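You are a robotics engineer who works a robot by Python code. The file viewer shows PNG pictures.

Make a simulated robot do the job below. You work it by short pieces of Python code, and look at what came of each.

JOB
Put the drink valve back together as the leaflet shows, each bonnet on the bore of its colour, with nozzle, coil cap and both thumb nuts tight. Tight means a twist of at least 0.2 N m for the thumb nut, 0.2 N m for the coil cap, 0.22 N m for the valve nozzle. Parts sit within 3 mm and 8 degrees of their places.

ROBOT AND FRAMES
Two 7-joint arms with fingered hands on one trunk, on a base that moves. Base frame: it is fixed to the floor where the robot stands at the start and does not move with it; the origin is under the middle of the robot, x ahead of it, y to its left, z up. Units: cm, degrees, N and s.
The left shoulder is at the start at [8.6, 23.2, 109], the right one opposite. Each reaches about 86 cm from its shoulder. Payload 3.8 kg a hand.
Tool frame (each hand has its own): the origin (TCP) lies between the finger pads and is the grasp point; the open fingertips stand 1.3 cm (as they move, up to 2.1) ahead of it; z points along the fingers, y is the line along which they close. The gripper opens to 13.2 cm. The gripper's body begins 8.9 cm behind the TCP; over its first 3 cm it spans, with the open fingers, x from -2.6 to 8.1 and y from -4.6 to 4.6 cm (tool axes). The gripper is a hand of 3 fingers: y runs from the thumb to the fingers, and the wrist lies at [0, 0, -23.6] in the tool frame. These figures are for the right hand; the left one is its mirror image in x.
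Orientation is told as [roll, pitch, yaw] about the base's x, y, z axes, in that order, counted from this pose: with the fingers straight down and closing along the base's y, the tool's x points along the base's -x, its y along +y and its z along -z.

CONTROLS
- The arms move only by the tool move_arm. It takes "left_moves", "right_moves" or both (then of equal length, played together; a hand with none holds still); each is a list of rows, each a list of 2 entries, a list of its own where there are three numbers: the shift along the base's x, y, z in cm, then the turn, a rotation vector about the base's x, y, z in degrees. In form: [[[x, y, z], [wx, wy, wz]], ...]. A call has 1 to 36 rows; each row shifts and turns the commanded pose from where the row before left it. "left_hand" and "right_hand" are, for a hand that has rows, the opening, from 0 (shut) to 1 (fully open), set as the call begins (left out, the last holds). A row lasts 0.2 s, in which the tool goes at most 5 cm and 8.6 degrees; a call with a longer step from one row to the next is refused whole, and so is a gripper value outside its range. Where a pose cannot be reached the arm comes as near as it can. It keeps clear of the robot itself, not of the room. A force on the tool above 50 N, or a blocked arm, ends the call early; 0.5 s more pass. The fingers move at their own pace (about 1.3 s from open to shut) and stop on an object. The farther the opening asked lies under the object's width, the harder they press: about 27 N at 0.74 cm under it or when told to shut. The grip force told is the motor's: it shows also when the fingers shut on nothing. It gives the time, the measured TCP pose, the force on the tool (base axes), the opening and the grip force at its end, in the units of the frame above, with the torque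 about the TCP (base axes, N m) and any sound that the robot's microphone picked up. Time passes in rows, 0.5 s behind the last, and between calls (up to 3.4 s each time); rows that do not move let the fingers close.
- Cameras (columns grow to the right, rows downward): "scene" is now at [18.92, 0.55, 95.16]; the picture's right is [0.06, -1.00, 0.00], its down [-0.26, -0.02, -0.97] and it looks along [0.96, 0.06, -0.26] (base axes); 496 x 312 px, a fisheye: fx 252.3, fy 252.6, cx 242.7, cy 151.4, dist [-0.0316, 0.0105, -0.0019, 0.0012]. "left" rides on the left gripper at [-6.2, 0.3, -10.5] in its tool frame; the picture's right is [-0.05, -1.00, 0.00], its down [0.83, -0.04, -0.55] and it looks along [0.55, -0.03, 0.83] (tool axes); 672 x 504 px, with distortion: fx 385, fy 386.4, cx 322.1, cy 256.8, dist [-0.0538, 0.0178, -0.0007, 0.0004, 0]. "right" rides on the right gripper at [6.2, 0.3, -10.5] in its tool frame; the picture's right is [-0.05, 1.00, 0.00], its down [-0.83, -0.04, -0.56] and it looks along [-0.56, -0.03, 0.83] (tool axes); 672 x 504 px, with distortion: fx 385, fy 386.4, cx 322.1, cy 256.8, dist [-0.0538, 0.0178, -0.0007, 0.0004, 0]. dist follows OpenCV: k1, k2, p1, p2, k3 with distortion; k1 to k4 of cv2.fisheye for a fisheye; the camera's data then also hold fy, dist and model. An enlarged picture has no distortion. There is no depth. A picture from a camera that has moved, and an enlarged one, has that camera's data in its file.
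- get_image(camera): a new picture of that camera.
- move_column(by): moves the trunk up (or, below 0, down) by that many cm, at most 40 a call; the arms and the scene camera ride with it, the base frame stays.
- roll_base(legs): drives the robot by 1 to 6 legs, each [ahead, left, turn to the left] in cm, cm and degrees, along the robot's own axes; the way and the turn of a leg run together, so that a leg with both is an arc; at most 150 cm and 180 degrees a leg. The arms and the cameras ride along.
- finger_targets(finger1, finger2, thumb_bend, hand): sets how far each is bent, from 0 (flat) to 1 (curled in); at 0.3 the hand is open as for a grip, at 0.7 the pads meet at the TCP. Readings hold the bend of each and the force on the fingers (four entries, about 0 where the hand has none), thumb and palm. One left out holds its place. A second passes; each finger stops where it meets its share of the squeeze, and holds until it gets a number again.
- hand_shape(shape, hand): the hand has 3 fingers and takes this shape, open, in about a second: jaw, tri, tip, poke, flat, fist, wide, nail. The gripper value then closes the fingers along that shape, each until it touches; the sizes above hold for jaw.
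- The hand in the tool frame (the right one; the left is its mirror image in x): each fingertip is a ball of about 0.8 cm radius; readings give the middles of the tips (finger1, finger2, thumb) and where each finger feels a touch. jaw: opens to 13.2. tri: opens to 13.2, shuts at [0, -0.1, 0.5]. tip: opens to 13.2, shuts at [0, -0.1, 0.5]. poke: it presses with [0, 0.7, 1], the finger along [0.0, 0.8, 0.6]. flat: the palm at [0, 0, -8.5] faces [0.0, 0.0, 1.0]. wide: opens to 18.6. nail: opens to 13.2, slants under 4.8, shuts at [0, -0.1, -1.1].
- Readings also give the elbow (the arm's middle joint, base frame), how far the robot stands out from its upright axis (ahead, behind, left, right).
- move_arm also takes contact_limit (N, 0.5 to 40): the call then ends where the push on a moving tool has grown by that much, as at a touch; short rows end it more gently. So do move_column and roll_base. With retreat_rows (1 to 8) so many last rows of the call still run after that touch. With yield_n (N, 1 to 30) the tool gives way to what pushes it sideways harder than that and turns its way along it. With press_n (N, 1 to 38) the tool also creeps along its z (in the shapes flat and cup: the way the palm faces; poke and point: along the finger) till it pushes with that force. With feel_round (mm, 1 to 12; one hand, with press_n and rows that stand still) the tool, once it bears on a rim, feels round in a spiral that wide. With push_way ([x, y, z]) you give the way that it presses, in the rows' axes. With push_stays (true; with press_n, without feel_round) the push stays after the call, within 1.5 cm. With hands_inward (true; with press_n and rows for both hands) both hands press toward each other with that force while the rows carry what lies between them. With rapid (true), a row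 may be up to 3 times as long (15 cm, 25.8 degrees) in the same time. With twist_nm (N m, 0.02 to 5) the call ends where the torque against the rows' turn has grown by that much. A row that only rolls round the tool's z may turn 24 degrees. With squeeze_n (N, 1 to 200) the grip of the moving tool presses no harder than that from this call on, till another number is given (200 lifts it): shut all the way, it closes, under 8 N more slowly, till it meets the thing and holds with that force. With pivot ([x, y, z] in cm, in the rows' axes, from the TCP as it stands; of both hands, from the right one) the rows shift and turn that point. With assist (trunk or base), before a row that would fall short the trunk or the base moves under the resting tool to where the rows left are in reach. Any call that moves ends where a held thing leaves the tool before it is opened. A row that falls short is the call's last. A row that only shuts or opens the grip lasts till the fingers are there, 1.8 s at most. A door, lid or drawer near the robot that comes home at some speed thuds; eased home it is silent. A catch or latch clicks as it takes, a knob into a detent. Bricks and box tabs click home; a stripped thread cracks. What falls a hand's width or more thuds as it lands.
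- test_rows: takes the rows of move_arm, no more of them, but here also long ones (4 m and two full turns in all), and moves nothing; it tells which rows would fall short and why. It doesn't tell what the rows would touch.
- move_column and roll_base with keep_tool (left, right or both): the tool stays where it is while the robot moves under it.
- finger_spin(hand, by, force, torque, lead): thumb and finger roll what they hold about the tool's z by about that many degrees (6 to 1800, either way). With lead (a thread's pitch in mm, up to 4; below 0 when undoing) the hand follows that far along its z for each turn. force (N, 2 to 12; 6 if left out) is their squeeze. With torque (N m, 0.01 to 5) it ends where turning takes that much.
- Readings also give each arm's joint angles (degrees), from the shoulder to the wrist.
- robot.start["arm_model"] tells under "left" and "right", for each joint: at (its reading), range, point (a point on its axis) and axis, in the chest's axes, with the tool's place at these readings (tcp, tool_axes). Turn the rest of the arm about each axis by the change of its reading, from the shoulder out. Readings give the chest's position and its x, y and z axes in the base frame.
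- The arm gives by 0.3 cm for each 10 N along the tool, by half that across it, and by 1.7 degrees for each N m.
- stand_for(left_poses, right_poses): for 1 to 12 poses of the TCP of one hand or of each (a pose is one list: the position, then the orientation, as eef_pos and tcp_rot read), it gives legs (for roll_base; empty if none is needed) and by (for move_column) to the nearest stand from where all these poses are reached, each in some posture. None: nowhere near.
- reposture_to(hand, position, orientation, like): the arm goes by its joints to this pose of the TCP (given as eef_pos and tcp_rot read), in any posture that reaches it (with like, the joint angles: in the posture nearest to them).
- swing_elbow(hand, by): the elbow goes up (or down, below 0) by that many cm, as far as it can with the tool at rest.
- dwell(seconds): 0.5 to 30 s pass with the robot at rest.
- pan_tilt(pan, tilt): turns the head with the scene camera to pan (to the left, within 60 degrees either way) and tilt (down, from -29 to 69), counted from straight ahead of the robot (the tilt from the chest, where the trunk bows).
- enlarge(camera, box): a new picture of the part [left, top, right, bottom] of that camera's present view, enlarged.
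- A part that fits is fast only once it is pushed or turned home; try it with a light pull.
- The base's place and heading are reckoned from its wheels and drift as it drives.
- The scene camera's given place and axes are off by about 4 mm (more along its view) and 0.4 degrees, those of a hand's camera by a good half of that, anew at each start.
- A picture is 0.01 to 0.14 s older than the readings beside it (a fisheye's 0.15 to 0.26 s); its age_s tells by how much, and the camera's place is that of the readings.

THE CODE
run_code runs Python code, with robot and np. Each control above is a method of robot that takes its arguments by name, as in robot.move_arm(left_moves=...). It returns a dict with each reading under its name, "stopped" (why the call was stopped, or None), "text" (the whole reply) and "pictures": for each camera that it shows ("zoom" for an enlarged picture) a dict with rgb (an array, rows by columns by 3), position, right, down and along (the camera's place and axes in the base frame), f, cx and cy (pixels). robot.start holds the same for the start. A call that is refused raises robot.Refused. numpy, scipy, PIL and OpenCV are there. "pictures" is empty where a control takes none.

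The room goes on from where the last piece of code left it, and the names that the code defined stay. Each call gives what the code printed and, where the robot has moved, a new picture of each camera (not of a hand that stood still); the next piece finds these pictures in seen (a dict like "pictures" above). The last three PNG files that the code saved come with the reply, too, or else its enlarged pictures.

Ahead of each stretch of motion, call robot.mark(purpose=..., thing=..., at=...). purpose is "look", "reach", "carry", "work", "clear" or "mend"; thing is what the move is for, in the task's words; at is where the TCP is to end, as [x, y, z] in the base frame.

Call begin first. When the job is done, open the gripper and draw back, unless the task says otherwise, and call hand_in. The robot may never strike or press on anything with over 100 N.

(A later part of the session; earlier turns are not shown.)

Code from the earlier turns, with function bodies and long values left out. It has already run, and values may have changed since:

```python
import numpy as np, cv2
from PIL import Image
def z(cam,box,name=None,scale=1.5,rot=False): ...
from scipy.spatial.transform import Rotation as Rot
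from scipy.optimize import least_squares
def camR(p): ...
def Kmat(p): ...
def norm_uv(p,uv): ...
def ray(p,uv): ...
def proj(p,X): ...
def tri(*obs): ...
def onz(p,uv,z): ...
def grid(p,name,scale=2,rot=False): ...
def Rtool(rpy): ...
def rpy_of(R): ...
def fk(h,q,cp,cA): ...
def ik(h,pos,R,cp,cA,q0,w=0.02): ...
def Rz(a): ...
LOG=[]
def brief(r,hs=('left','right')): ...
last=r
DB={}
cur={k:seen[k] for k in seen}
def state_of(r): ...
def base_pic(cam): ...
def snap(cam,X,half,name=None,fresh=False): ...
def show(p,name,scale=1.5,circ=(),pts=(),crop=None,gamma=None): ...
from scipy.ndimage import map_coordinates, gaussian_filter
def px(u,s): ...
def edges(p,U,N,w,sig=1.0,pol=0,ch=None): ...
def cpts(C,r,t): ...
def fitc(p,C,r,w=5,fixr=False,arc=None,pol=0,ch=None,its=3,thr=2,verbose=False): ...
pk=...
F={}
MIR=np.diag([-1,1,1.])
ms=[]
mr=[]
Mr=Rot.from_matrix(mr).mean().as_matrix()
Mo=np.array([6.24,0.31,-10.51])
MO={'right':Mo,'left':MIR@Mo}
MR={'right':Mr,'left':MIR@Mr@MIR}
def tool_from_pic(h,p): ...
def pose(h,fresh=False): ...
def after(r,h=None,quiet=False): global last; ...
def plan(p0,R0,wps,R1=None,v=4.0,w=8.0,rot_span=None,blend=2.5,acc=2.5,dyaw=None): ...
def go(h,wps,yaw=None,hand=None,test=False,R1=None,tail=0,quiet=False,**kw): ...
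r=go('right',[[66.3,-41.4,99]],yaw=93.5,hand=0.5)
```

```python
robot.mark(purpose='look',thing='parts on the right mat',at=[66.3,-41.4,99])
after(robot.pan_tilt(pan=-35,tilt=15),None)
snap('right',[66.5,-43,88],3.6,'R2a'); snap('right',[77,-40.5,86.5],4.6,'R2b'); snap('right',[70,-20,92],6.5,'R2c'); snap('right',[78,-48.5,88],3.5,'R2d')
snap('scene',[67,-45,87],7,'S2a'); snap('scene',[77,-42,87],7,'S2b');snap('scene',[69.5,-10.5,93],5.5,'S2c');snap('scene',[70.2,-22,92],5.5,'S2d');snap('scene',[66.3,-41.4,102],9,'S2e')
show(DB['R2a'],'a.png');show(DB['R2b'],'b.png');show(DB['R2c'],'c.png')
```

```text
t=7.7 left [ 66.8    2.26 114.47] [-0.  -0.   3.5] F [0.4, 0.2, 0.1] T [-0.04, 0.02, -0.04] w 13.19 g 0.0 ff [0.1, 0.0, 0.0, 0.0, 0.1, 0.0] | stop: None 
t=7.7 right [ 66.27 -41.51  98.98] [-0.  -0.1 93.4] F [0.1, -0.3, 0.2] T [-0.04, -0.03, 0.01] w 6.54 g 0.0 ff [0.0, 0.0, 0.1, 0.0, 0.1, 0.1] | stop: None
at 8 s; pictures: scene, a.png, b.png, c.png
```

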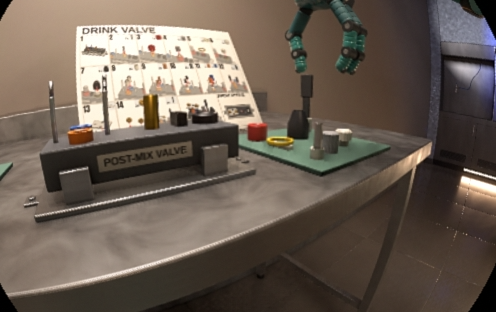

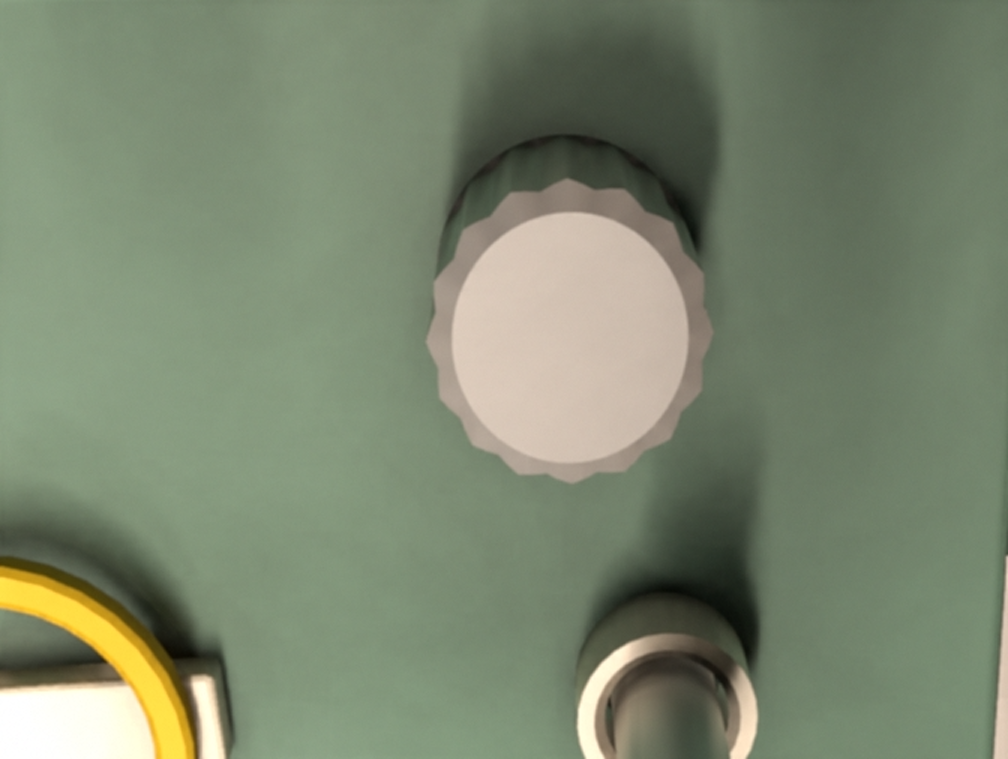

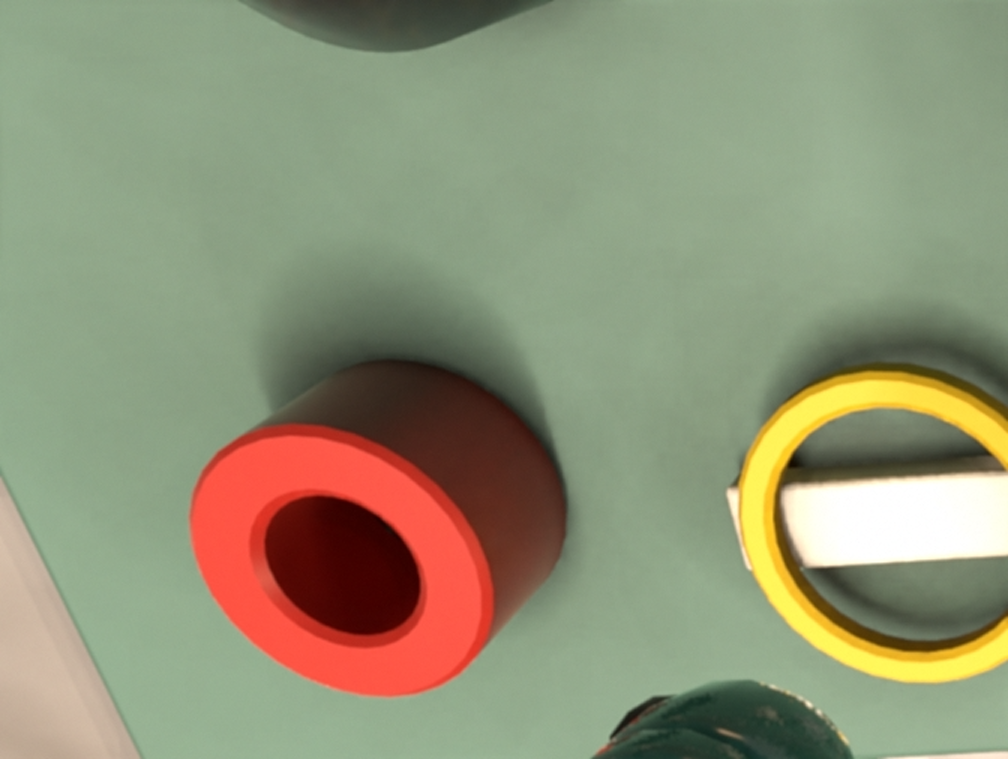

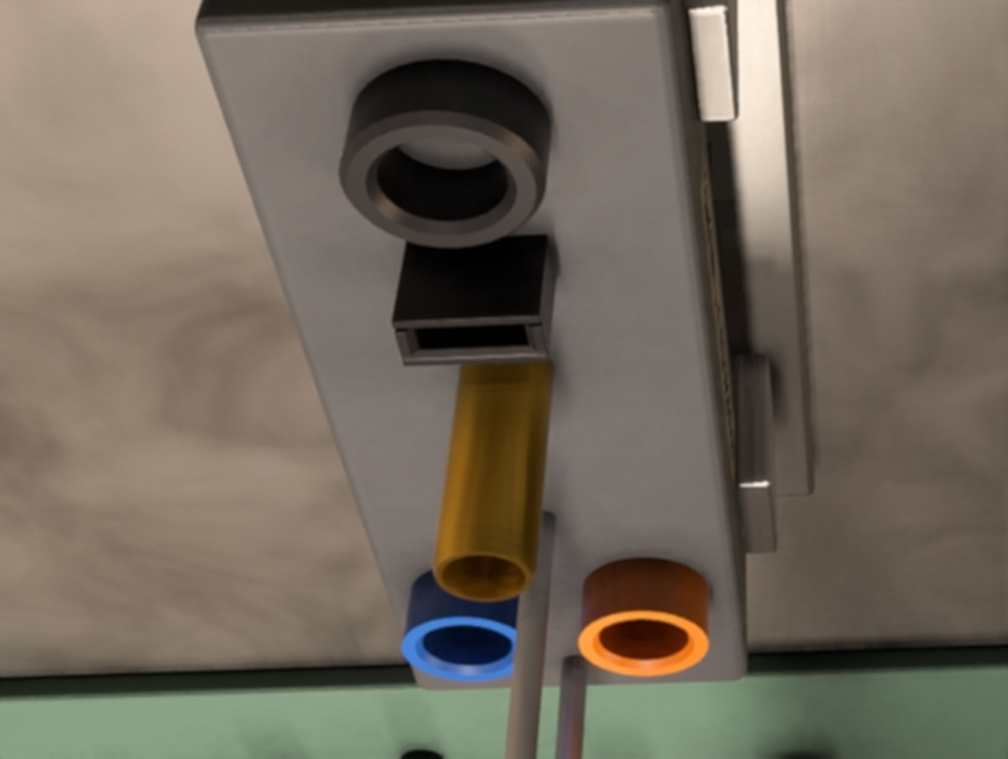

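```python
show(DB['S2a'],'a.png',2,gamma=.8);show(DB['S2b'],'b.png',2,gamma=.8);show(DB['S2e'],'c.png',2,gamma=.8)
```

```text
at 8 s; pictures: a.png, b.png, c.png
```

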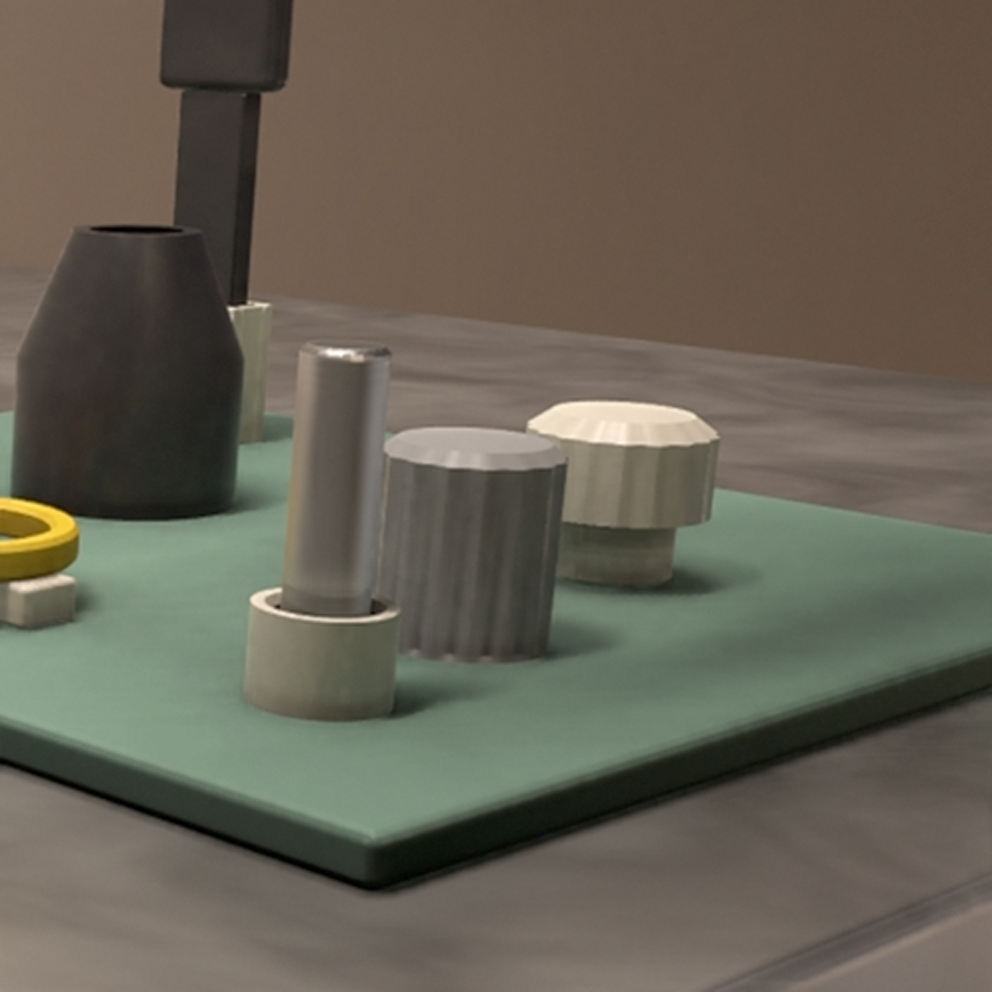

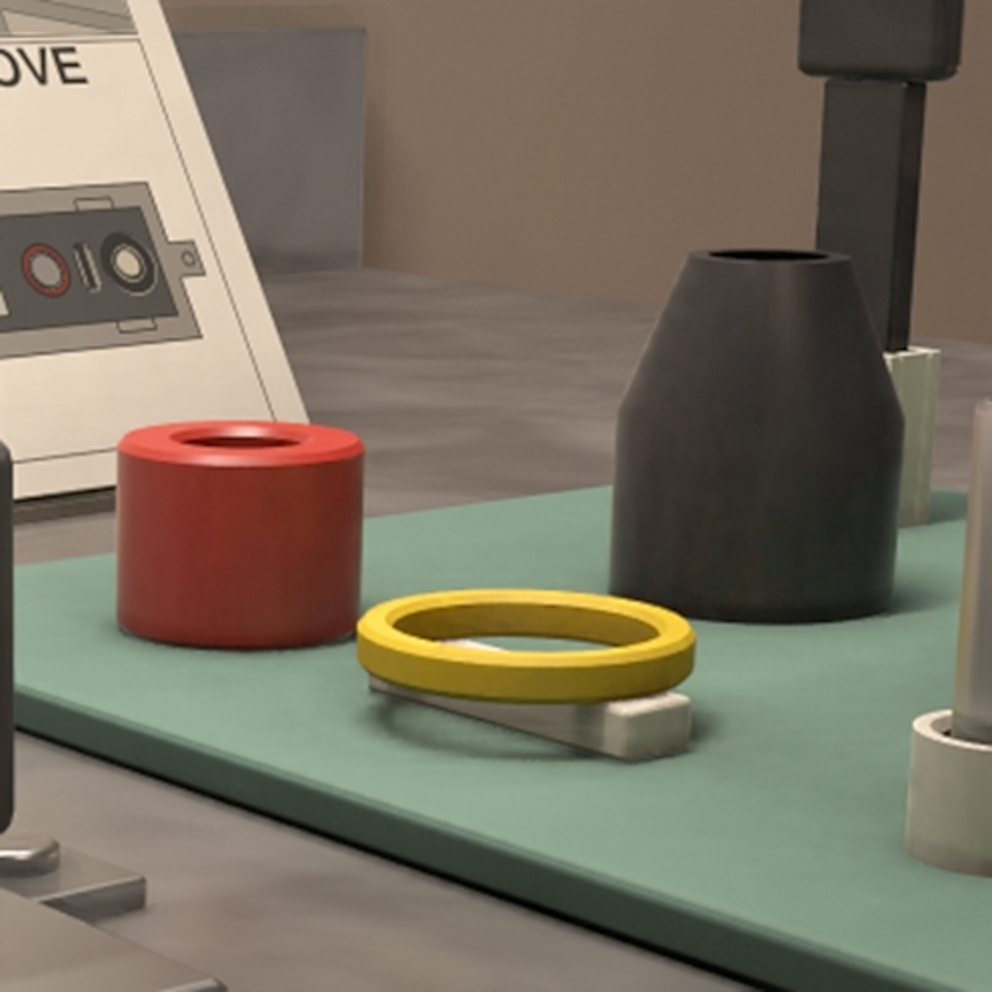

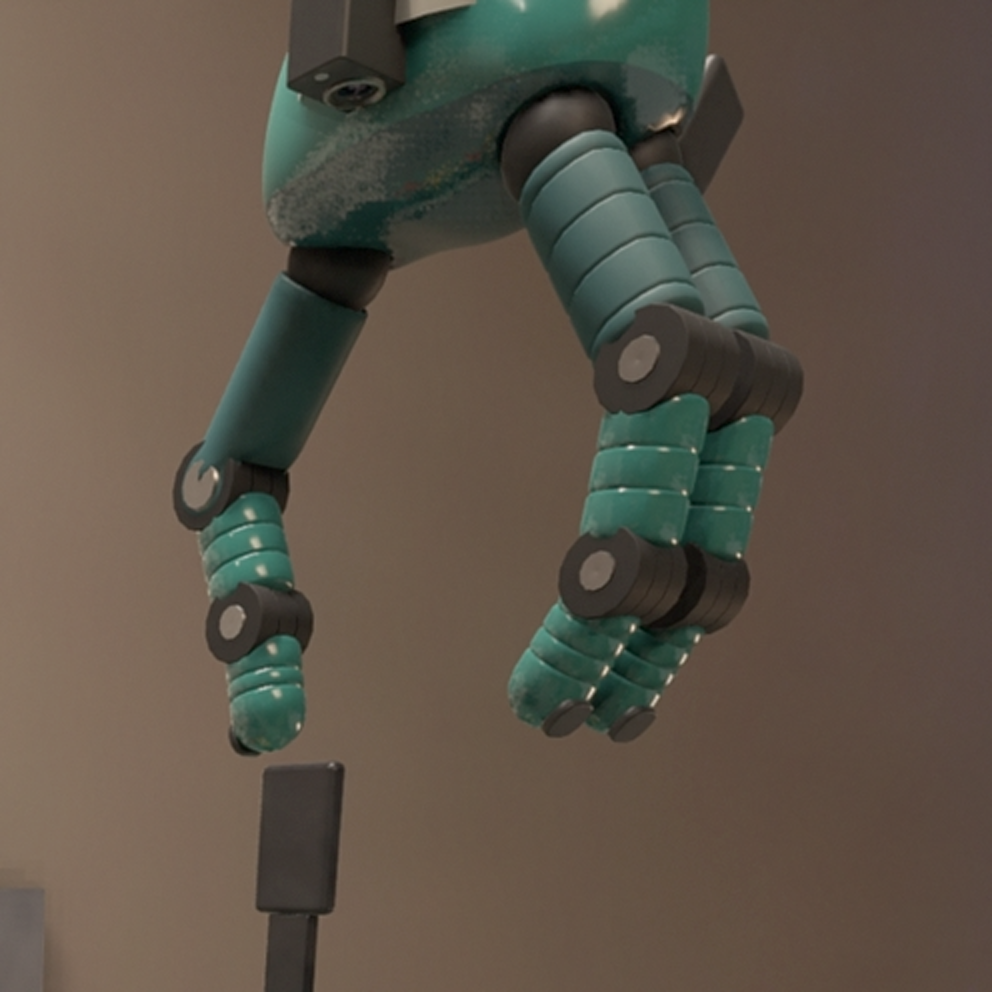

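```python
snap('left',[69.5,-10.5,93],5.5,'L2a'); snap('left',[70.2,-22,92],5,'L2b')
for n in('L1a','L2a'):
    p=DB[n]; print(p['position'],p['along'],p['right'],p['f'],p['cx'],p['cy'])
    for C in([67.873,-10.805,91.718],[71.651,-10.551,91.684]):
        c,r_,q=fitc(p,C,1.383,w=10); print(c,r_,q,(proj(p,c)[0]-[p['cx'],p['cy']])/p['f']*35)
print(robot.get_image(camera='left')['pictures']['left']['position'],robot.get_image(camera='left')['pictures']['left']['position'])
for s_ in LOG: print(s_['chest position'],s_['left_eef_pos'],s_['left_joint angles'],s_['robot x, y, heading'])
snap('right',[66.5,-41.6,88],3.2,'R2e'); snap('right',[73,-40,86],3.2,'R2f')
show(DB['R2e'],'a.png');show(DB['R2d'],'b.png',gamma=.6)
```

```text
[ 73.05   2.93 124.95] [-0.552 -0.062 -0.831] [ 0.112 -0.994  0.   ] 1287.4 -237.7 853.1
[ 67.872 -10.805  91.718] 1.384 0.96 [ 14.592 -14.427]
[ 71.651 -10.551  91.684] 1.383 1.0 [ 15.832 -19.234]
[ 73.     2.95 124.98] [-0.552 -0.063 -0.832] [ 0.112 -0.994  0.   ] 1287.4 -237.7 853.1
[ 67.801 -10.81   91.718] 1.384 0.96 [ 14.585 -14.388]
[ 71.582 -10.558  91.684] 1.385 1.0 [ 15.824 -19.187]
[ 73.     2.95 124.98] [ 73.     2.95 124.98]
[28.43, -8.7, 107.31] [66.68, 2.37, 114.42] [138.5, 54.9, -60.8, 91.8, -60.7, 115.2, -11.8] [24.28, -8.64, 3.5]
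[28.37, -8.57, 107.5] [66.68, 2.38, 114.43] [138.4, 54.9, -60.9, 91.8, -60.7, 115.1, -11.8] [24.28, -8.64, 3.5]
[28.37, -8.57, 107.5] [66.67, 2.38, 114.43] [138.4, 54.9, -60.9, 91.8, -60.7, 115.1, -11.8] [24.28, -8.64, 3.5]
at 8 s; pictures: a.png, b.png
```

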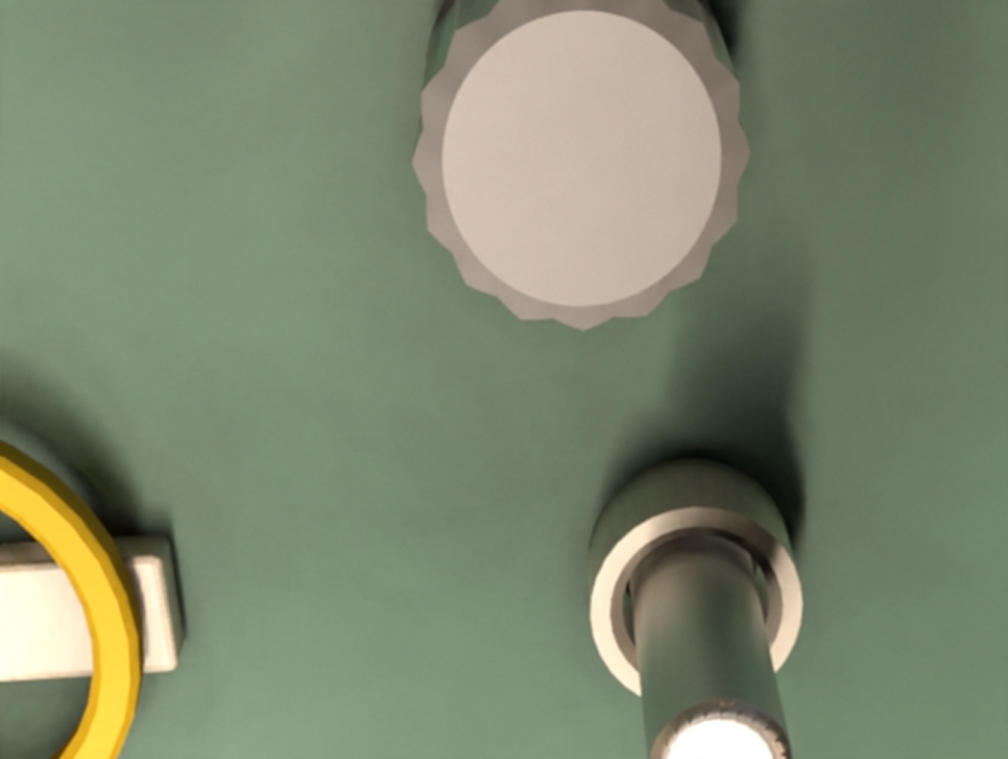

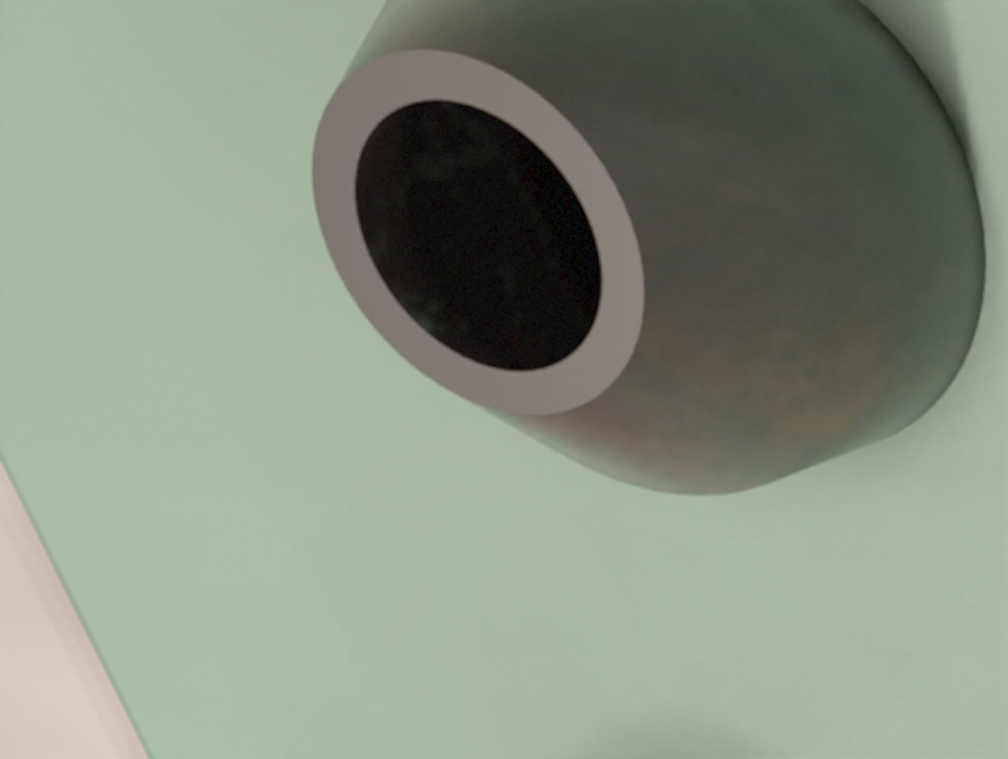

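```python
OBS=[]  # (landmark, station, normalized uv, sigma)
ST={}; LM={}; E={c:np.zeros(6) for c in('left','right','scene')}; STD={}
def raw(p): 
    if 'raw' not in p:
        U,_,Vt=np.linalg.svd(camR(p)); p['raw']=(np.array(p['position'],float),U@Vt)
    return p['raw']
def skey(p,cam=None):
    cam=cam or p['cam']; t,R=raw(p); k=(cam,)+tuple(t.round(2))
    if k not in ST:
        tt,RR=t,R
        if cam!='scene' and 'state' in p:
            s_=p['state']; Rt=Rtool(s_[cam+'_tcp_rot']); t2=np.array(s_[cam+'_eef_pos'])+Rt@MO[cam]
            if np.linalg.norm(t2-t)<.4: tt=.6*t+.4*t2
        ST[k]=(tt,RR)
    return k
def cpose(k,e,d):
    t,R=ST[k]
    return t+R@e[:3]+d[:3], Rot.from_rotvec(d[3:],degrees=True).as_matrix()@R@Rot.from_rotvec(e[3:],degrees=True).as_matrix()
def fix(p):
    k=skey(p); t,R=cpose(k,E[k[0]],STD.get(k,np.zeros(6)))
    p['position']=t;p['right'],p['down'],p['along']=R.T; return p
def add(l,p,uv=None,X=None,sig=None):
    if isinstance(p,str): p=DB[p]
    if X is not None: uv=proj(p,X)[0]
    k=skey(p); global OBS
    OBS=[o for o in OBS if not(o[0]==l and o[1]==k)]
    OBS.append((l,k,norm_uv(p,uv)[0],sig or (.0004 if X is not None else .001)))
def BA(verbose=True,only=None):
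    ls=sorted({o[0] for o in OBS if sum(q[0]==o[0] for q in OBS)>1}); ob=[o for o in OBS if o[0] in ls]; ks=sorted({o[1] for o in ob}); cams=['left','right','scene']
    for l in ls:
        if l not in LM:
            A=np.zeros((3,3));b=np.zeros(3)
            for o in ob:
                if o[0]==l:
                    t,R=cpose(o[1],E[o[1][0]],np.zeros(6)); d=R@np.r_[o[2],1];d/=np.linalg.norm(d);M=np.eye(3)-np.outer(d,d);A+=M;b+=M@t
            LM[l]=np.linalg.solve(A,b)
    li=np.array([ls.index(o[0]) for o in ob]);ki=np.array([ks.index(o[1]) for o in ob]);ci=np.array([cams.index(k[0]) for k in ks])
    uv=np.array([o[2] for o in ob]);sg=np.array([o[3] for o in ob]);T0=np.array([ST[k][0] for k in ks]);R0_=np.array([ST[k][1] for k in ks])
    se=np.array([[.2]*3+[.25]*3]*2+[[.35,.35,.5]+[.4]*3]); sd=np.array([.05]*3+[.06]*3)
    def un(x): return x[:18].reshape(3,6),x[18:18+6*len(ks)].reshape(-1,6),x[18+6*len(ks):].reshape(-1,3)
    def res(x):
        e,d,X=un(x)
        t=T0+np.einsum('kij,kj->ki',R0_,e[ci,:3])+d[:,:3]
        R=Rot.from_rotvec(d[:,3:],degrees=True).as_matrix()@R0_@Rot.from_rotvec(e[ci,3:],degrees=True).as_matrix()
        Xc=np.einsum('nji,nj->ni',R[ki],X[li]-t[ki]); n=Xc[:,:2]/Xc[:,2:]
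        return (n-uv)/(sg*(1+(uv**2).sum(1))**.75)[:,None],e,d
    def f(x):
        a,e,d=res(x); a=a/(1+(a**2).sum(1,keepdims=True)/9)**.25
        return np.r_[a.ravel(),(e/se).ravel(),(d/sd).ravel()]
    x0=np.r_[np.ravel([E[c] for c in cams]),np.ravel([STD.get(k,np.zeros(6)) for k in ks]),np.ravel([LM[l] for l in ls])]
    s=least_squares(f,x0,max_nfev=15); e,d,X=un(s.x); sdv=np.sqrt(np.diag(np.linalg.inv(s.jac.T@s.jac))); es,ds,Xs=un(sdv)
    for i,c in enumerate(cams): E[c]=e[i]
    for i,k in enumerate(ks): STD[k]=d[i]
    for i,l in enumerate(ls): LM[l]=X[i]
    for p in DB.values(): fix(p)
    a=res(s.x)[0]
    if verbose:
        for i,c in enumerate(cams): print('E',c,e[i],'+-',es[i].round(2))
        for i,l in enumerate(ls):
            if only is None or l in only: print(l,X[i].round(3),'+-',Xs[i].round(2))
        print('rms',np.sqrt((a**2).mean()).round(2),'station rms',np.sqrt((d**2).mean(0)),'big:',[(o[0],o[1][:2],v.round(1).tolist()) for o,v in zip(ob,a) if abs(v).max()>3])
def cfit(l,n,u,z,r,sc=1.5,w=6,**kw):
    p=DB[n]; C0=onz(p,px(u,sc),z) if u is not None else LM[l]
    C,rr,q=fitc(p,C0,r,w=w,**kw); print(l,n,C,rr,q)
    if q>.45: add(l,p,X=C)
    OV.setdefault(n,[]).append((C,rr)); return C,rr
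OV={}
for k in('studL','studR'):
    for n,u in pk[k].items(): add(k,n,px(u,2 if n[0]=='S' else 1.5))
for k in('orange','blue','tube','boss'):
    for n,u in pk[k].items():
        if n[0]=='S': add(k,n,px(u,2),sig=.0015)
for k,r_ in(('orange',1.375),('blue',1.375),('tube',.82)):
    for n,u in pk[k].items():
        if n[0]!='S': cfit(k,n,u,F[k][2],r_)
cfit('boss','R1b',(256,389),91.75,1.1,w=4)
cfit('boss','R2c',(442,177),91.75,1.1,w=4);cfit('orange','R2c',(644,642),91.72,1.375);cfit('blue','R2c',(465,648),91.72,1.375);cfit('tube','R2c',(485,575),94.45,.82,w=4)
cfit('coil','R1d',(554,531),87.75,1.0,w=4);cfit('coil','R2b',(338,566),87.75,1.0,w=4)
cfit('holder','R1c',(636,268),86.3,1.0);cfit('holder','R2e',(697,611),86.3,1.0)
cfit('cap','R2a',(570,336),87.8,.95);cfit('nozzle','R2d',(479,234),90.3,.8)
snap('right',[66.6,-41.2,89.6],2.5,'R2g')
add('coil','S2b',px((241,436),2));add('holder','S2a',px((325,605),2),sig=.0015);add('cap','S2a',px((476,441),2));add('nozzle','S2b',px((770,256),2))
show(DB['R2g'],'a.png');show(DB['S2c'],'b.png',2);show(DB['S2d'],'c.png',2)
```

```text
orange L1a [ 67.872 -10.805  91.718] 1.383 0.97
orange R1a [ 67.773 -10.45   91.718] 1.365 1.0
blue L1a [ 71.651 -10.551  91.684] 1.383 1.0
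blue R1a [ 71.497 -10.182  91.684] 1.359 1.0
tube L1b [ 70.347 -19.081  94.448] 0.833 0.97
tube R1b [ 70.213 -18.536  94.448] 0.812 1.0
boss R1b [ 70.652 -25.353  91.75 ] 1.048 0.89
boss R2c [ 70.761 -25.207  91.75 ] 1.041 0.87
orange R2c [ 67.849 -10.226  91.72 ] 1.368 1.0
blue R2c [71.578 -9.949 91.72 ] 1.362 0.85
tube R2c [ 70.325 -18.184  94.45 ] 0.761 0.91
coil R1d [ 79.146 -39.12   87.75 ] 0.926 1.0
coil R2b [ 79.175 -38.557  87.75 ] 0.945 1.0
holder R1c [ 64.893 -39.618  86.3  ] 1.026 0.79
holder R2e [ 64.642 -38.931  86.3  ] 1.036 0.79
numpy/_core/fromnumeric.py:3860: RuntimeWarning: Mean of empty slice.
  return _methods._mean(a, axis=axis, dtype=dtype,
numpy/_core/_methods.py:144: RuntimeWarning: invalid value encountered in scalar divide
  ret = ret.dtype.type(ret / rcount)
cap R2a [ 65.877 -43.406  87.8  ] 0.95 nan
nozzle R2d [ 76.874 -46.819  90.3  ] 0.875 0.39
at 8 s; pictures: a.png, b.png, c.png
```

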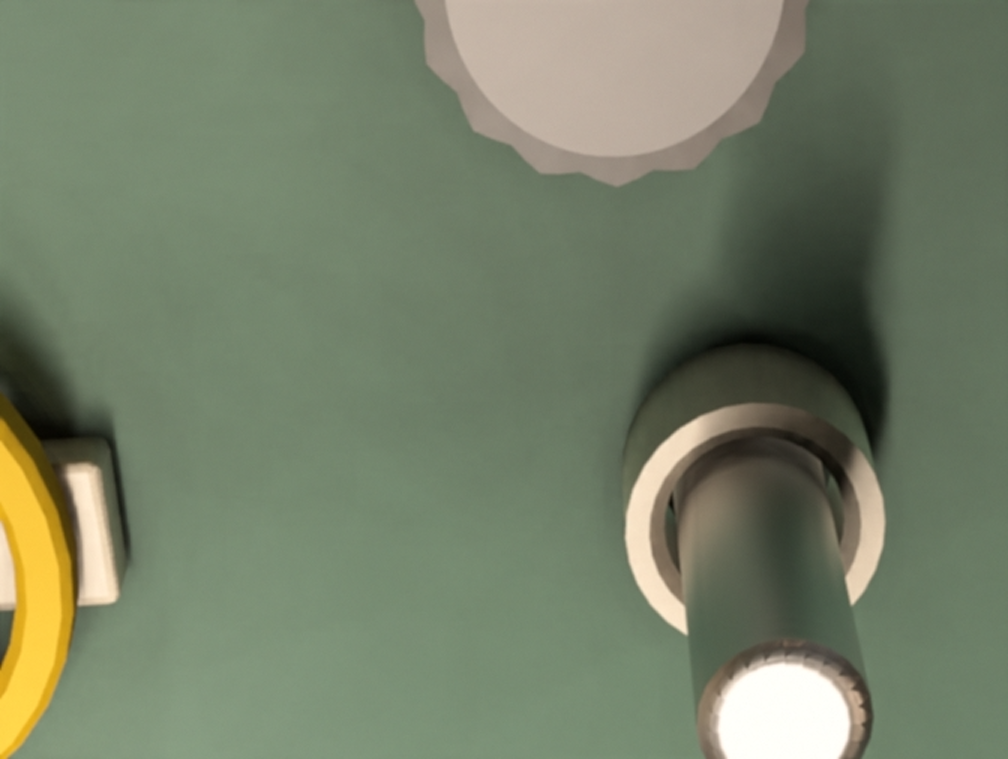

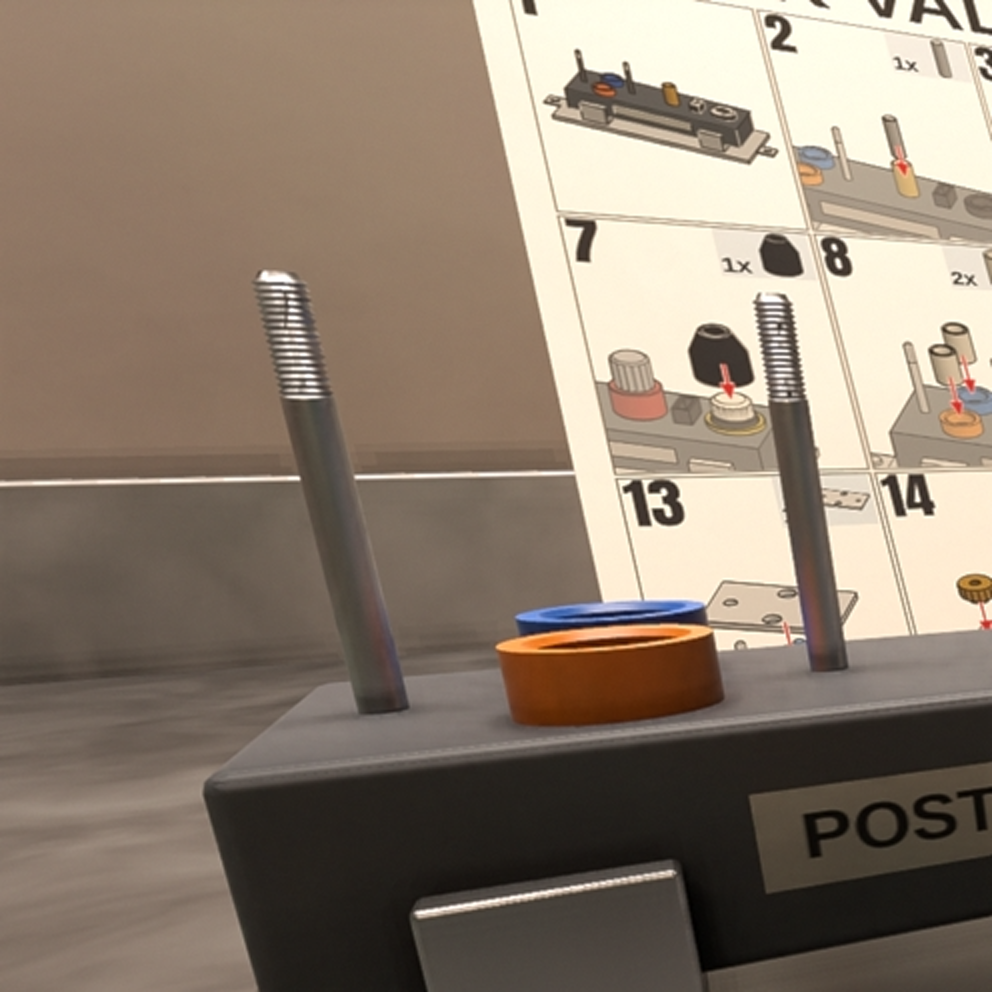

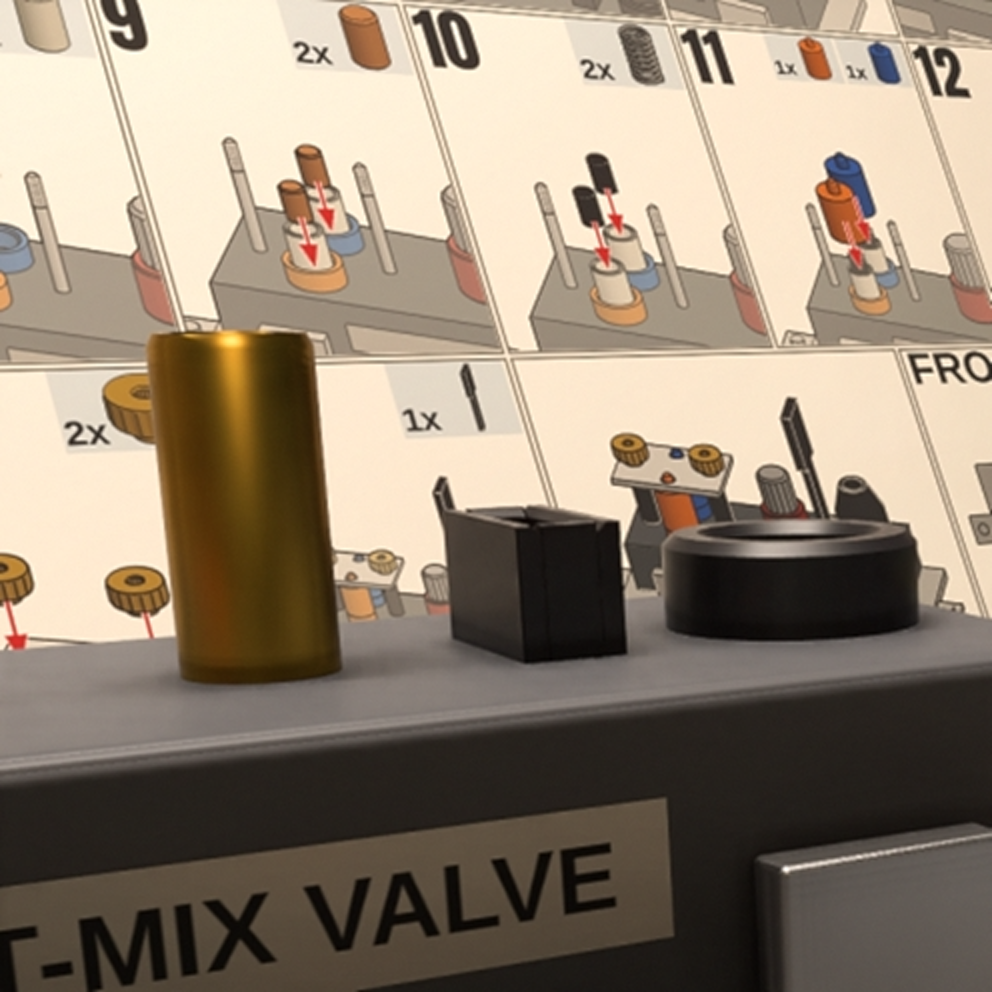

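```python
def circ_from(p,pts,z,sc):
    P=np.array([onz(p,px(u,sc),z) for u in pts])[:,:2]
    A=np.c_[2*P,np.ones(len(P))]; s=np.linalg.lstsq(A,(P**2).sum(1),rcond=None)[0]
    return np.array([s[0],s[1],z]),np.sqrt(s[2]+s[0]**2+s[1]**2)
def rfit(l,n,pts,z,sc=1.5,w=4,**kw):
    p=DB[n]; C0,r0=circ_from(p,pts,z,sc); C,rr,q=fitc(p,C0,r0,w=w,**kw); print(l,n,C,rr,q,'(init',C0.round(2),round(r0,2),')')
    if q>.4 and l: add(l,p,X=C)
    OV.setdefault(n,[]).append((C,rr)); return C,rr
rfit('cap','R2a',[(452,340),(689,334),(570,212),(570,462)],87.8)
rfit('nozzle','R2d',[(356,188),(436,100),(601,280),(522,370)],90.3)
rfit('plunger','R2g',[(719,722),(850,718),(785,663)],89.7)
add('plunger','S2a',px((345,350),2))
rfit('oring','R1d',[(372,150),(639,190),(530,274),(470,62)],85.9)
rfit('oring','R2b',[(741,510),(890,371),(930,681)],85.9)
add('oring','S2b',px((526,624),2),sig=.0015)
add('studL','S2c',px((274,271),2));add('studR','S2c',px((771,294),2));add('orange','S2c',px((605,639),2),sig=.0015);add('blue','S2c',px((610,612),2),sig=.0015)
add('tube','S2d',px((229,335),2));add('boss','S2d',px((789,532),2),sig=.0015)
rfit('tube','R2c',[(437,572),(533,578),(485,553),(486,600)],94.45,w=3)
BA()
```

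```text
cap R2a [ 65.877 -43.359  87.8  ] 1.153 1.0 (init [ 65.87 -43.36  87.8 ] 1.15 )
nozzle R2d [ 76.864 -46.771  90.3  ] 0.921 1.0 (init [ 76.86 -46.77  90.3 ] 0.92 )
plunger R2g [ 64.624 -38.788  89.7  ] 0.469 0.57 (init [ 64.61 -38.79  89.7 ] 0.46 )
oring R1d [ 72.658 -39.172  85.9  ] 2.208 1.0 (init [ 72.64 -39.12  85.9 ] 2.2 )
oring R2b [ 72.432 -38.303  85.9  ] 2.242 0.68 (init [ 72.4  -38.31  85.9 ] 2.23 )
tube R2c [ 70.324 -18.183  94.45 ] 0.76 0.88 (init [ 70.26 -18.25  94.45] 0.79 )
E left [-0.056 -0.057  0.237 -0.001 -0.186  0.001] +- [0.12 0.14 0.15 0.19 0.18 0.17]
E right [ 0.175  0.11  -0.093 -0.091 -0.039  0.111] +- [0.09 0.11 0.13 0.1  0.13 0.15]
E scene [-0.25  -0.297  0.112  0.144  0.113 -0.098] +- [0.1  0.17 0.09 0.17 0.16 0.13]
blue [ 71.496 -10.096  92.025] +- [0.07 0.06 0.16]
boss [ 70.656 -25.236  92.032] +- [0.06 0.06 0.16]
cap [ 65.769 -43.449  88.875] +- [0.08 0.09 0.18]
coil [ 78.703 -38.742  88.513] +- [0.08 0.08 0.17]
holder [ 64.578 -39.113  87.205] +- [0.07 0.08 0.17]
nozzle [ 76.456 -46.727  90.951] +- [0.1  0.1  0.18]
orange [ 67.788 -10.352  92.03 ] +- [0.07 0.06 0.16]
oring [ 72.069 -38.599  87.015] +- [0.07 0.08 0.17]
plunger [ 64.58  -39.076  90.713] +- [0.07 0.08 0.17]
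studL [69.43  -7.214 97.355] +- [0.08 0.07 0.16]
studR [ 69.841 -13.227  97.353] +- [0.07 0.06 0.16]
tube [ 70.207 -18.418  94.776] +- [0.07 0.06 0.16]
rms 0.55 station rms [0.021 0.009 0.024 0.012 0.014 0.011] big: []
at 8 s; pictures: none, as the robot has not moved
```

```python
def zat(p,uv,X,r=0,sc=2):
    # height where the pixel's ray passes the near side of an upright cylinder at X
    o,d=ray(p,px(uv,sc)); dist=np.linalg.norm(np.array(X[:2])-o[:2])-r; return round(o[2]+d[2]*dist/np.linalg.norm(d[:2]),3)
def rad_at(p,uv,X,sc=2):
    o,d=ray(p,px(uv,sc)); d2=d[:2]/np.linalg.norm(d[:2]); v=np.array(X[:2])-o[:2]; return round(d2[0]*v[1]-d2[1]*v[0],3)
A=DB['S2a'];B=DB['S2b']
print('mat',zat(A,(320,718),LM['holder'],1.0),zat(B,(240,647),LM['coil'],1.6),zat(B,(755,622),LM['nozzle'],2))
print('plunger r',rad_at(A,(296,400),LM['plunger']),rad_at(A,(388,400),LM['plunger']))
print('cap r',rad_at(A,(385,480),LM['cap']),rad_at(A,(566,480),LM['cap']),'shoulder z',zat(A,(476,470),LM['cap'],1.3))
print('coil r',rad_at(B,(117,520),LM['coil']),rad_at(B,(362,520),LM['coil']))
print('nozzle r',rad_at(B,(614,500),LM['nozzle']),rad_at(B,(899,500),LM['nozzle']),'shoulder',zat(B,(618,415),LM['nozzle']))
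print('oring r',rad_at(B,(357,650),LM['oring']),rad_at(B,(696,650),LM['oring']),'bottom',zat(B,(526,702),LM['oring'],2.1))
D=DB['S2d']
print('tube r',rad_at(D,(163,500),LM['tube']),rad_at(D,(327,500),LM['tube']),'body',zat(D,(260,683),LM['tube'],.9),zat(D,(792,640),LM['boss'],1.65), 'boss r',rad_at(D,(664,590),LM['boss']),rad_at(D,(917,590),LM['boss']))
C_=DB['S1a']; print('stud r',rad_at(C_,(167,500),LM['studL']),rad_at(C_,(215,500),LM['studL']),'thread end',zat(C_,(196,347),LM['studL'],.3),'body',zat(C_,(184,732),LM['studL'],.3))
for l,n,rr in(('tube','R1b',.7),('coil','R2b',.9),('coil','R2b',.8),('oring','R1d',1.7),('boss','R1b',1.05),('orange','R1a',1.05)): print(l,fitc(DB[n],LM[l],rr,w=4))
def tips_overlay(h,name,st_=None,box=None):
    p=dict(base_pic(h)); p['cam']=h; t,R=pose(h); k=skey(p); tt,RR=cpose(k,E[h],np.zeros(6)); tt=tt-ST[k][0]+raw(p)[0]
    p['position']=tt;p['right'],p['down'],p['along']=RR.T
    im=cv2.resize(p['rgb'],None,fx=2,fy=2,interpolation=cv2.INTER_CUBIC)
    for f_ in last[h+'_fingertips']:
        X=t+R@f_; d=X-tt; d/=np.linalg.norm(d); a=np.cross(d,[1,0,0.3]);a/=np.linalg.norm(a);b=np.cross(d,a)
        th=np.linspace(0,2*np.pi,60)[:,None]
        for u in (proj(p,X+.8*(np.cos(th)*a+np.sin(th)*b))+.5)*2-.5: cv2.circle(im,(int(u[0]),int(u[1])),1,(255,0,0),-1)
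    Image.fromarray(im).save(name)
tips_overlay('right','a.png')
```

```text
mat 85.832 85.777 85.75
plunger r -0.58 0.605
cap r -1.227 1.315 shoulder z 88.673
coil r -1.799 1.769
nozzle r -2.092 2.158 shoulder 88.471
oring r -2.152 2.151 bottom 86.497
tube r -0.839 0.891 body 90.975 90.984 boss r -1.658 1.612
stud r -0.284 0.303 thread end 95.612 body 90.953
tube (array([ 70.207, -18.424,  94.776]), 0.698, 1.0)
coil (array([ 78.702, -38.743,  88.513]), 0.918, 1.0)
coil (array([ 78.702, -38.742,  88.513]), 0.916, 1.0)
oring (array([ 72.063, -38.598,  87.015]), 1.689, 1.0)
boss (array([ 70.665, -25.23 ,  92.032]), 1.044, 0.87)
orange (array([ 67.822, -10.344,  92.03 ]), 1.044, 0.81)
at 8 s; pictures: a.png
```

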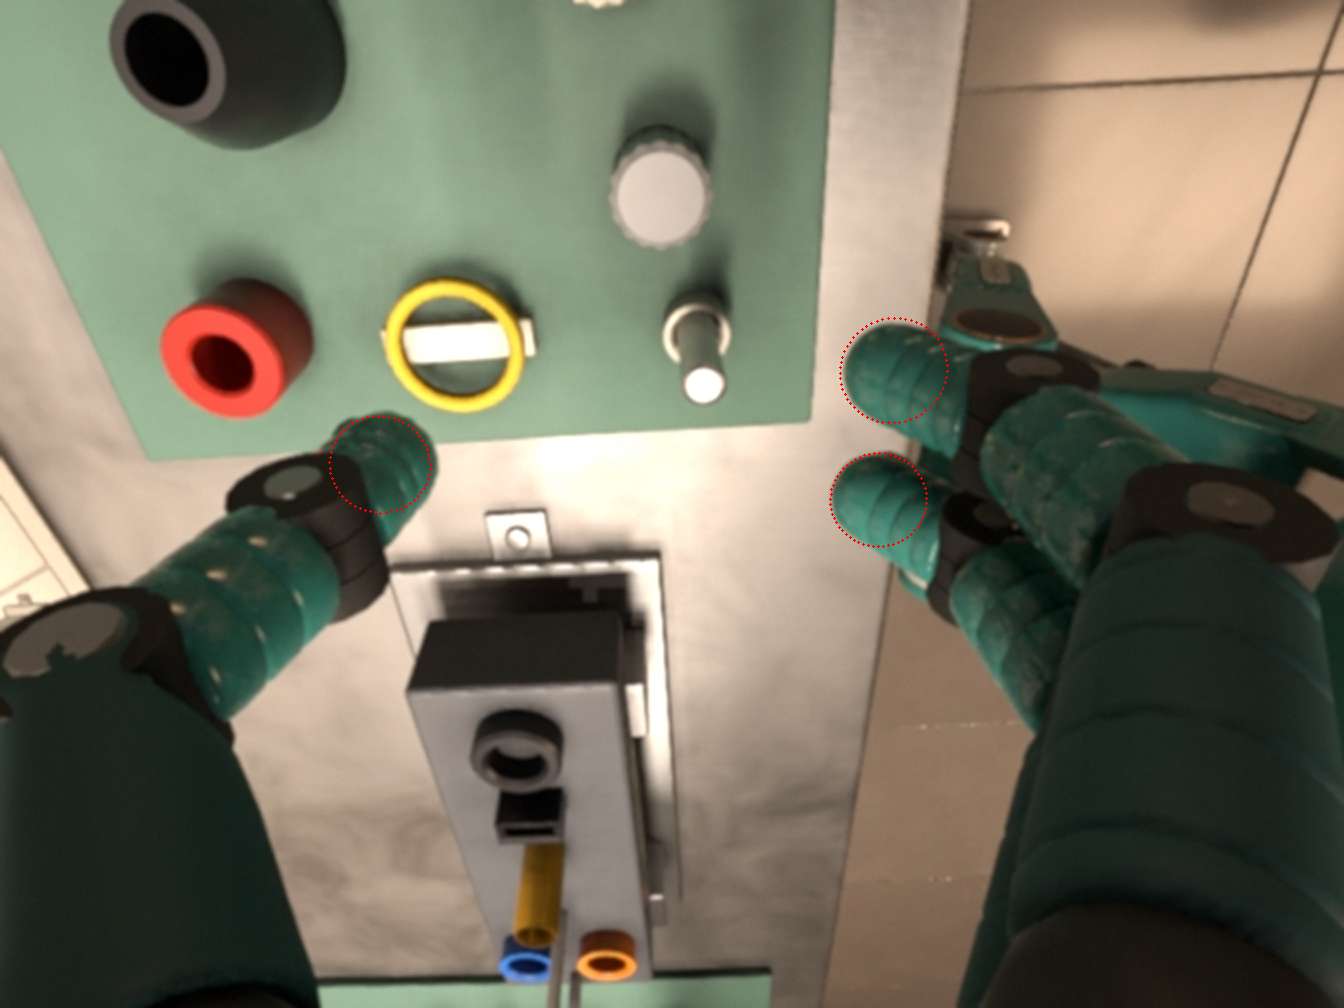

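```python
def tool_true(h):
    p=dict(cur[h]); p['cam']=h; p['state']=state_of(last); p.pop('raw',None); k=skey(p); t,R=ST[k]; d=STD.get(k,np.zeros(6))
    R=Rot.from_rotvec(d[3:],degrees=True).as_matrix()@R@MR[h].T; return t+d[:3]-R@MO[h],R
def ball(p,X,r):
    d=X-p['position']; d/=np.linalg.norm(d); a=np.cross(d,[1,0.5,0.3]);a/=np.linalg.norm(a);b=np.cross(d,a)
    th=np.linspace(0,2*np.pi,40)[:,None]; return X+r*(np.cos(th)*a+np.sin(th)*b)
def showtips(p,h,name,scale=2,**kw):
    im=show(p,None,scale,**kw); t,R=tool_true(h)
    for f_,r_ in zip(last[h+'_fingertips'],(.8,.8,.9)):
        for u in (proj(p,ball(p,t+R@f_,r_))+.5)*scale-.5:
            if abs(u).max()<5000: cv2.circle(im,(int(u[0]),int(u[1])),1,(255,0,0),-1)
    Image.fromarray(im).save(name)
_snap=snap
def snap(cam,X,half,name=None,fresh=False):
    q=_snap(cam,X,half,name,fresh); return fix(q)
p=snap('scene',[66.3,-41.4,99],5.5,'S2f'); showtips(p,'right','a.png',gamma=.7)
print(tool_true('right')[0])
```

```text
[ 66.325 -41.481  98.993]
at 8 s; pictures: a.png
```

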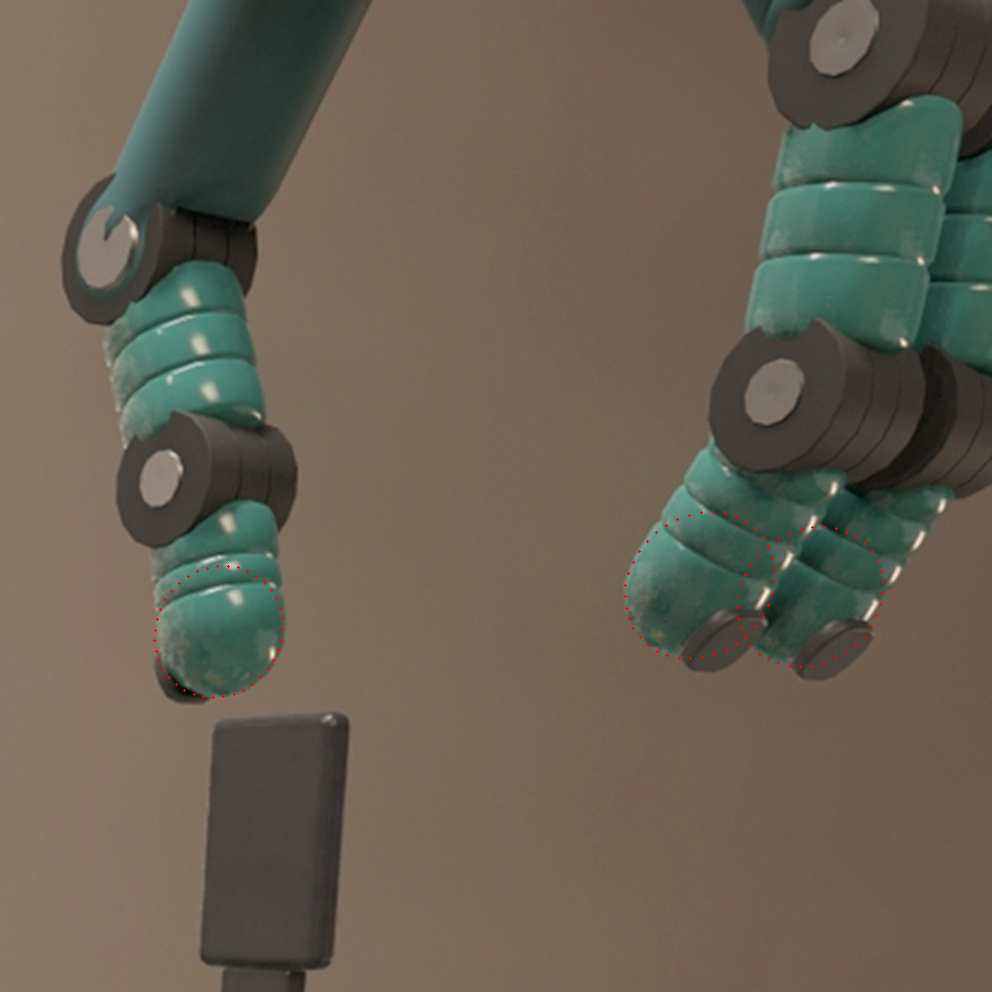

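```python
_pose=pose
def pose(h,fresh=False): return tool_true(h)
def vgrip(r):
    d=np.sqrt((r+.8)**2-1.44); return (r+.8-d)/2, r+d-.8
def ty(yaw): return Rz(yaw)@np.array([0,1.,0])
def tcp_for(X,r,zball,yaw):
    c,w=vgrip(r); return np.array([X[0],X[1],zball+.45])-c*ty(yaw)
Z=[[0,0,0],[0,0,0]]
def grip(h,val=0,sq=None,**kw):
    a={h+'_moves':[Z],h+'_hand':val}
    if sq: a['squeeze_n']=sq
    r=after(robot.move_arm(**a,**kw),h); print('  tips',r[h+'_fingertips'],[ (k,v) for k,v in r.items() if 'touch' in k]); return r
up=lambda P,d: np.array(P,float)+[0,0,d]
ZM=85.8;ZB=90.97
T=tcp_for(LM['plunger'],.59,90.22,93.5); print(T,vgrip(.59))
robot.mark(purpose='reach',thing='plunger',at=T.round(1).tolist())
r=go('right',[up(T,4),T],yaw=93.5,hand=2.1/13.2,v=1.8)
p=snap('right',up(LM['plunger'],-.5),2.6,'t'); showtips(p,'right','a.png',1.5,circ=[(LM['plunger'],.47)])
p=snap('scene',LM['plunger'],4.5,'t2'); showtips(p,'right','b.png',gamma=.7)
```

```text
[ 64.923 -39.055  90.67 ] (np.float64(0.34425080185408824), np.float64(0.49149839629182357))
t=9.5 right [ 64.93 -39.03  90.64] [ 0.  -0.1 93.4] F [1.0, -0.3, -0.8] T [-0.01, -0.01, 0.0] w 1.91 g 0.1 ff [0.0, 0.0, 0.0, 0.0, 0.0, 0.0] | stop: None
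at 10 s; pictures: scene, right, a.png, b.png
```

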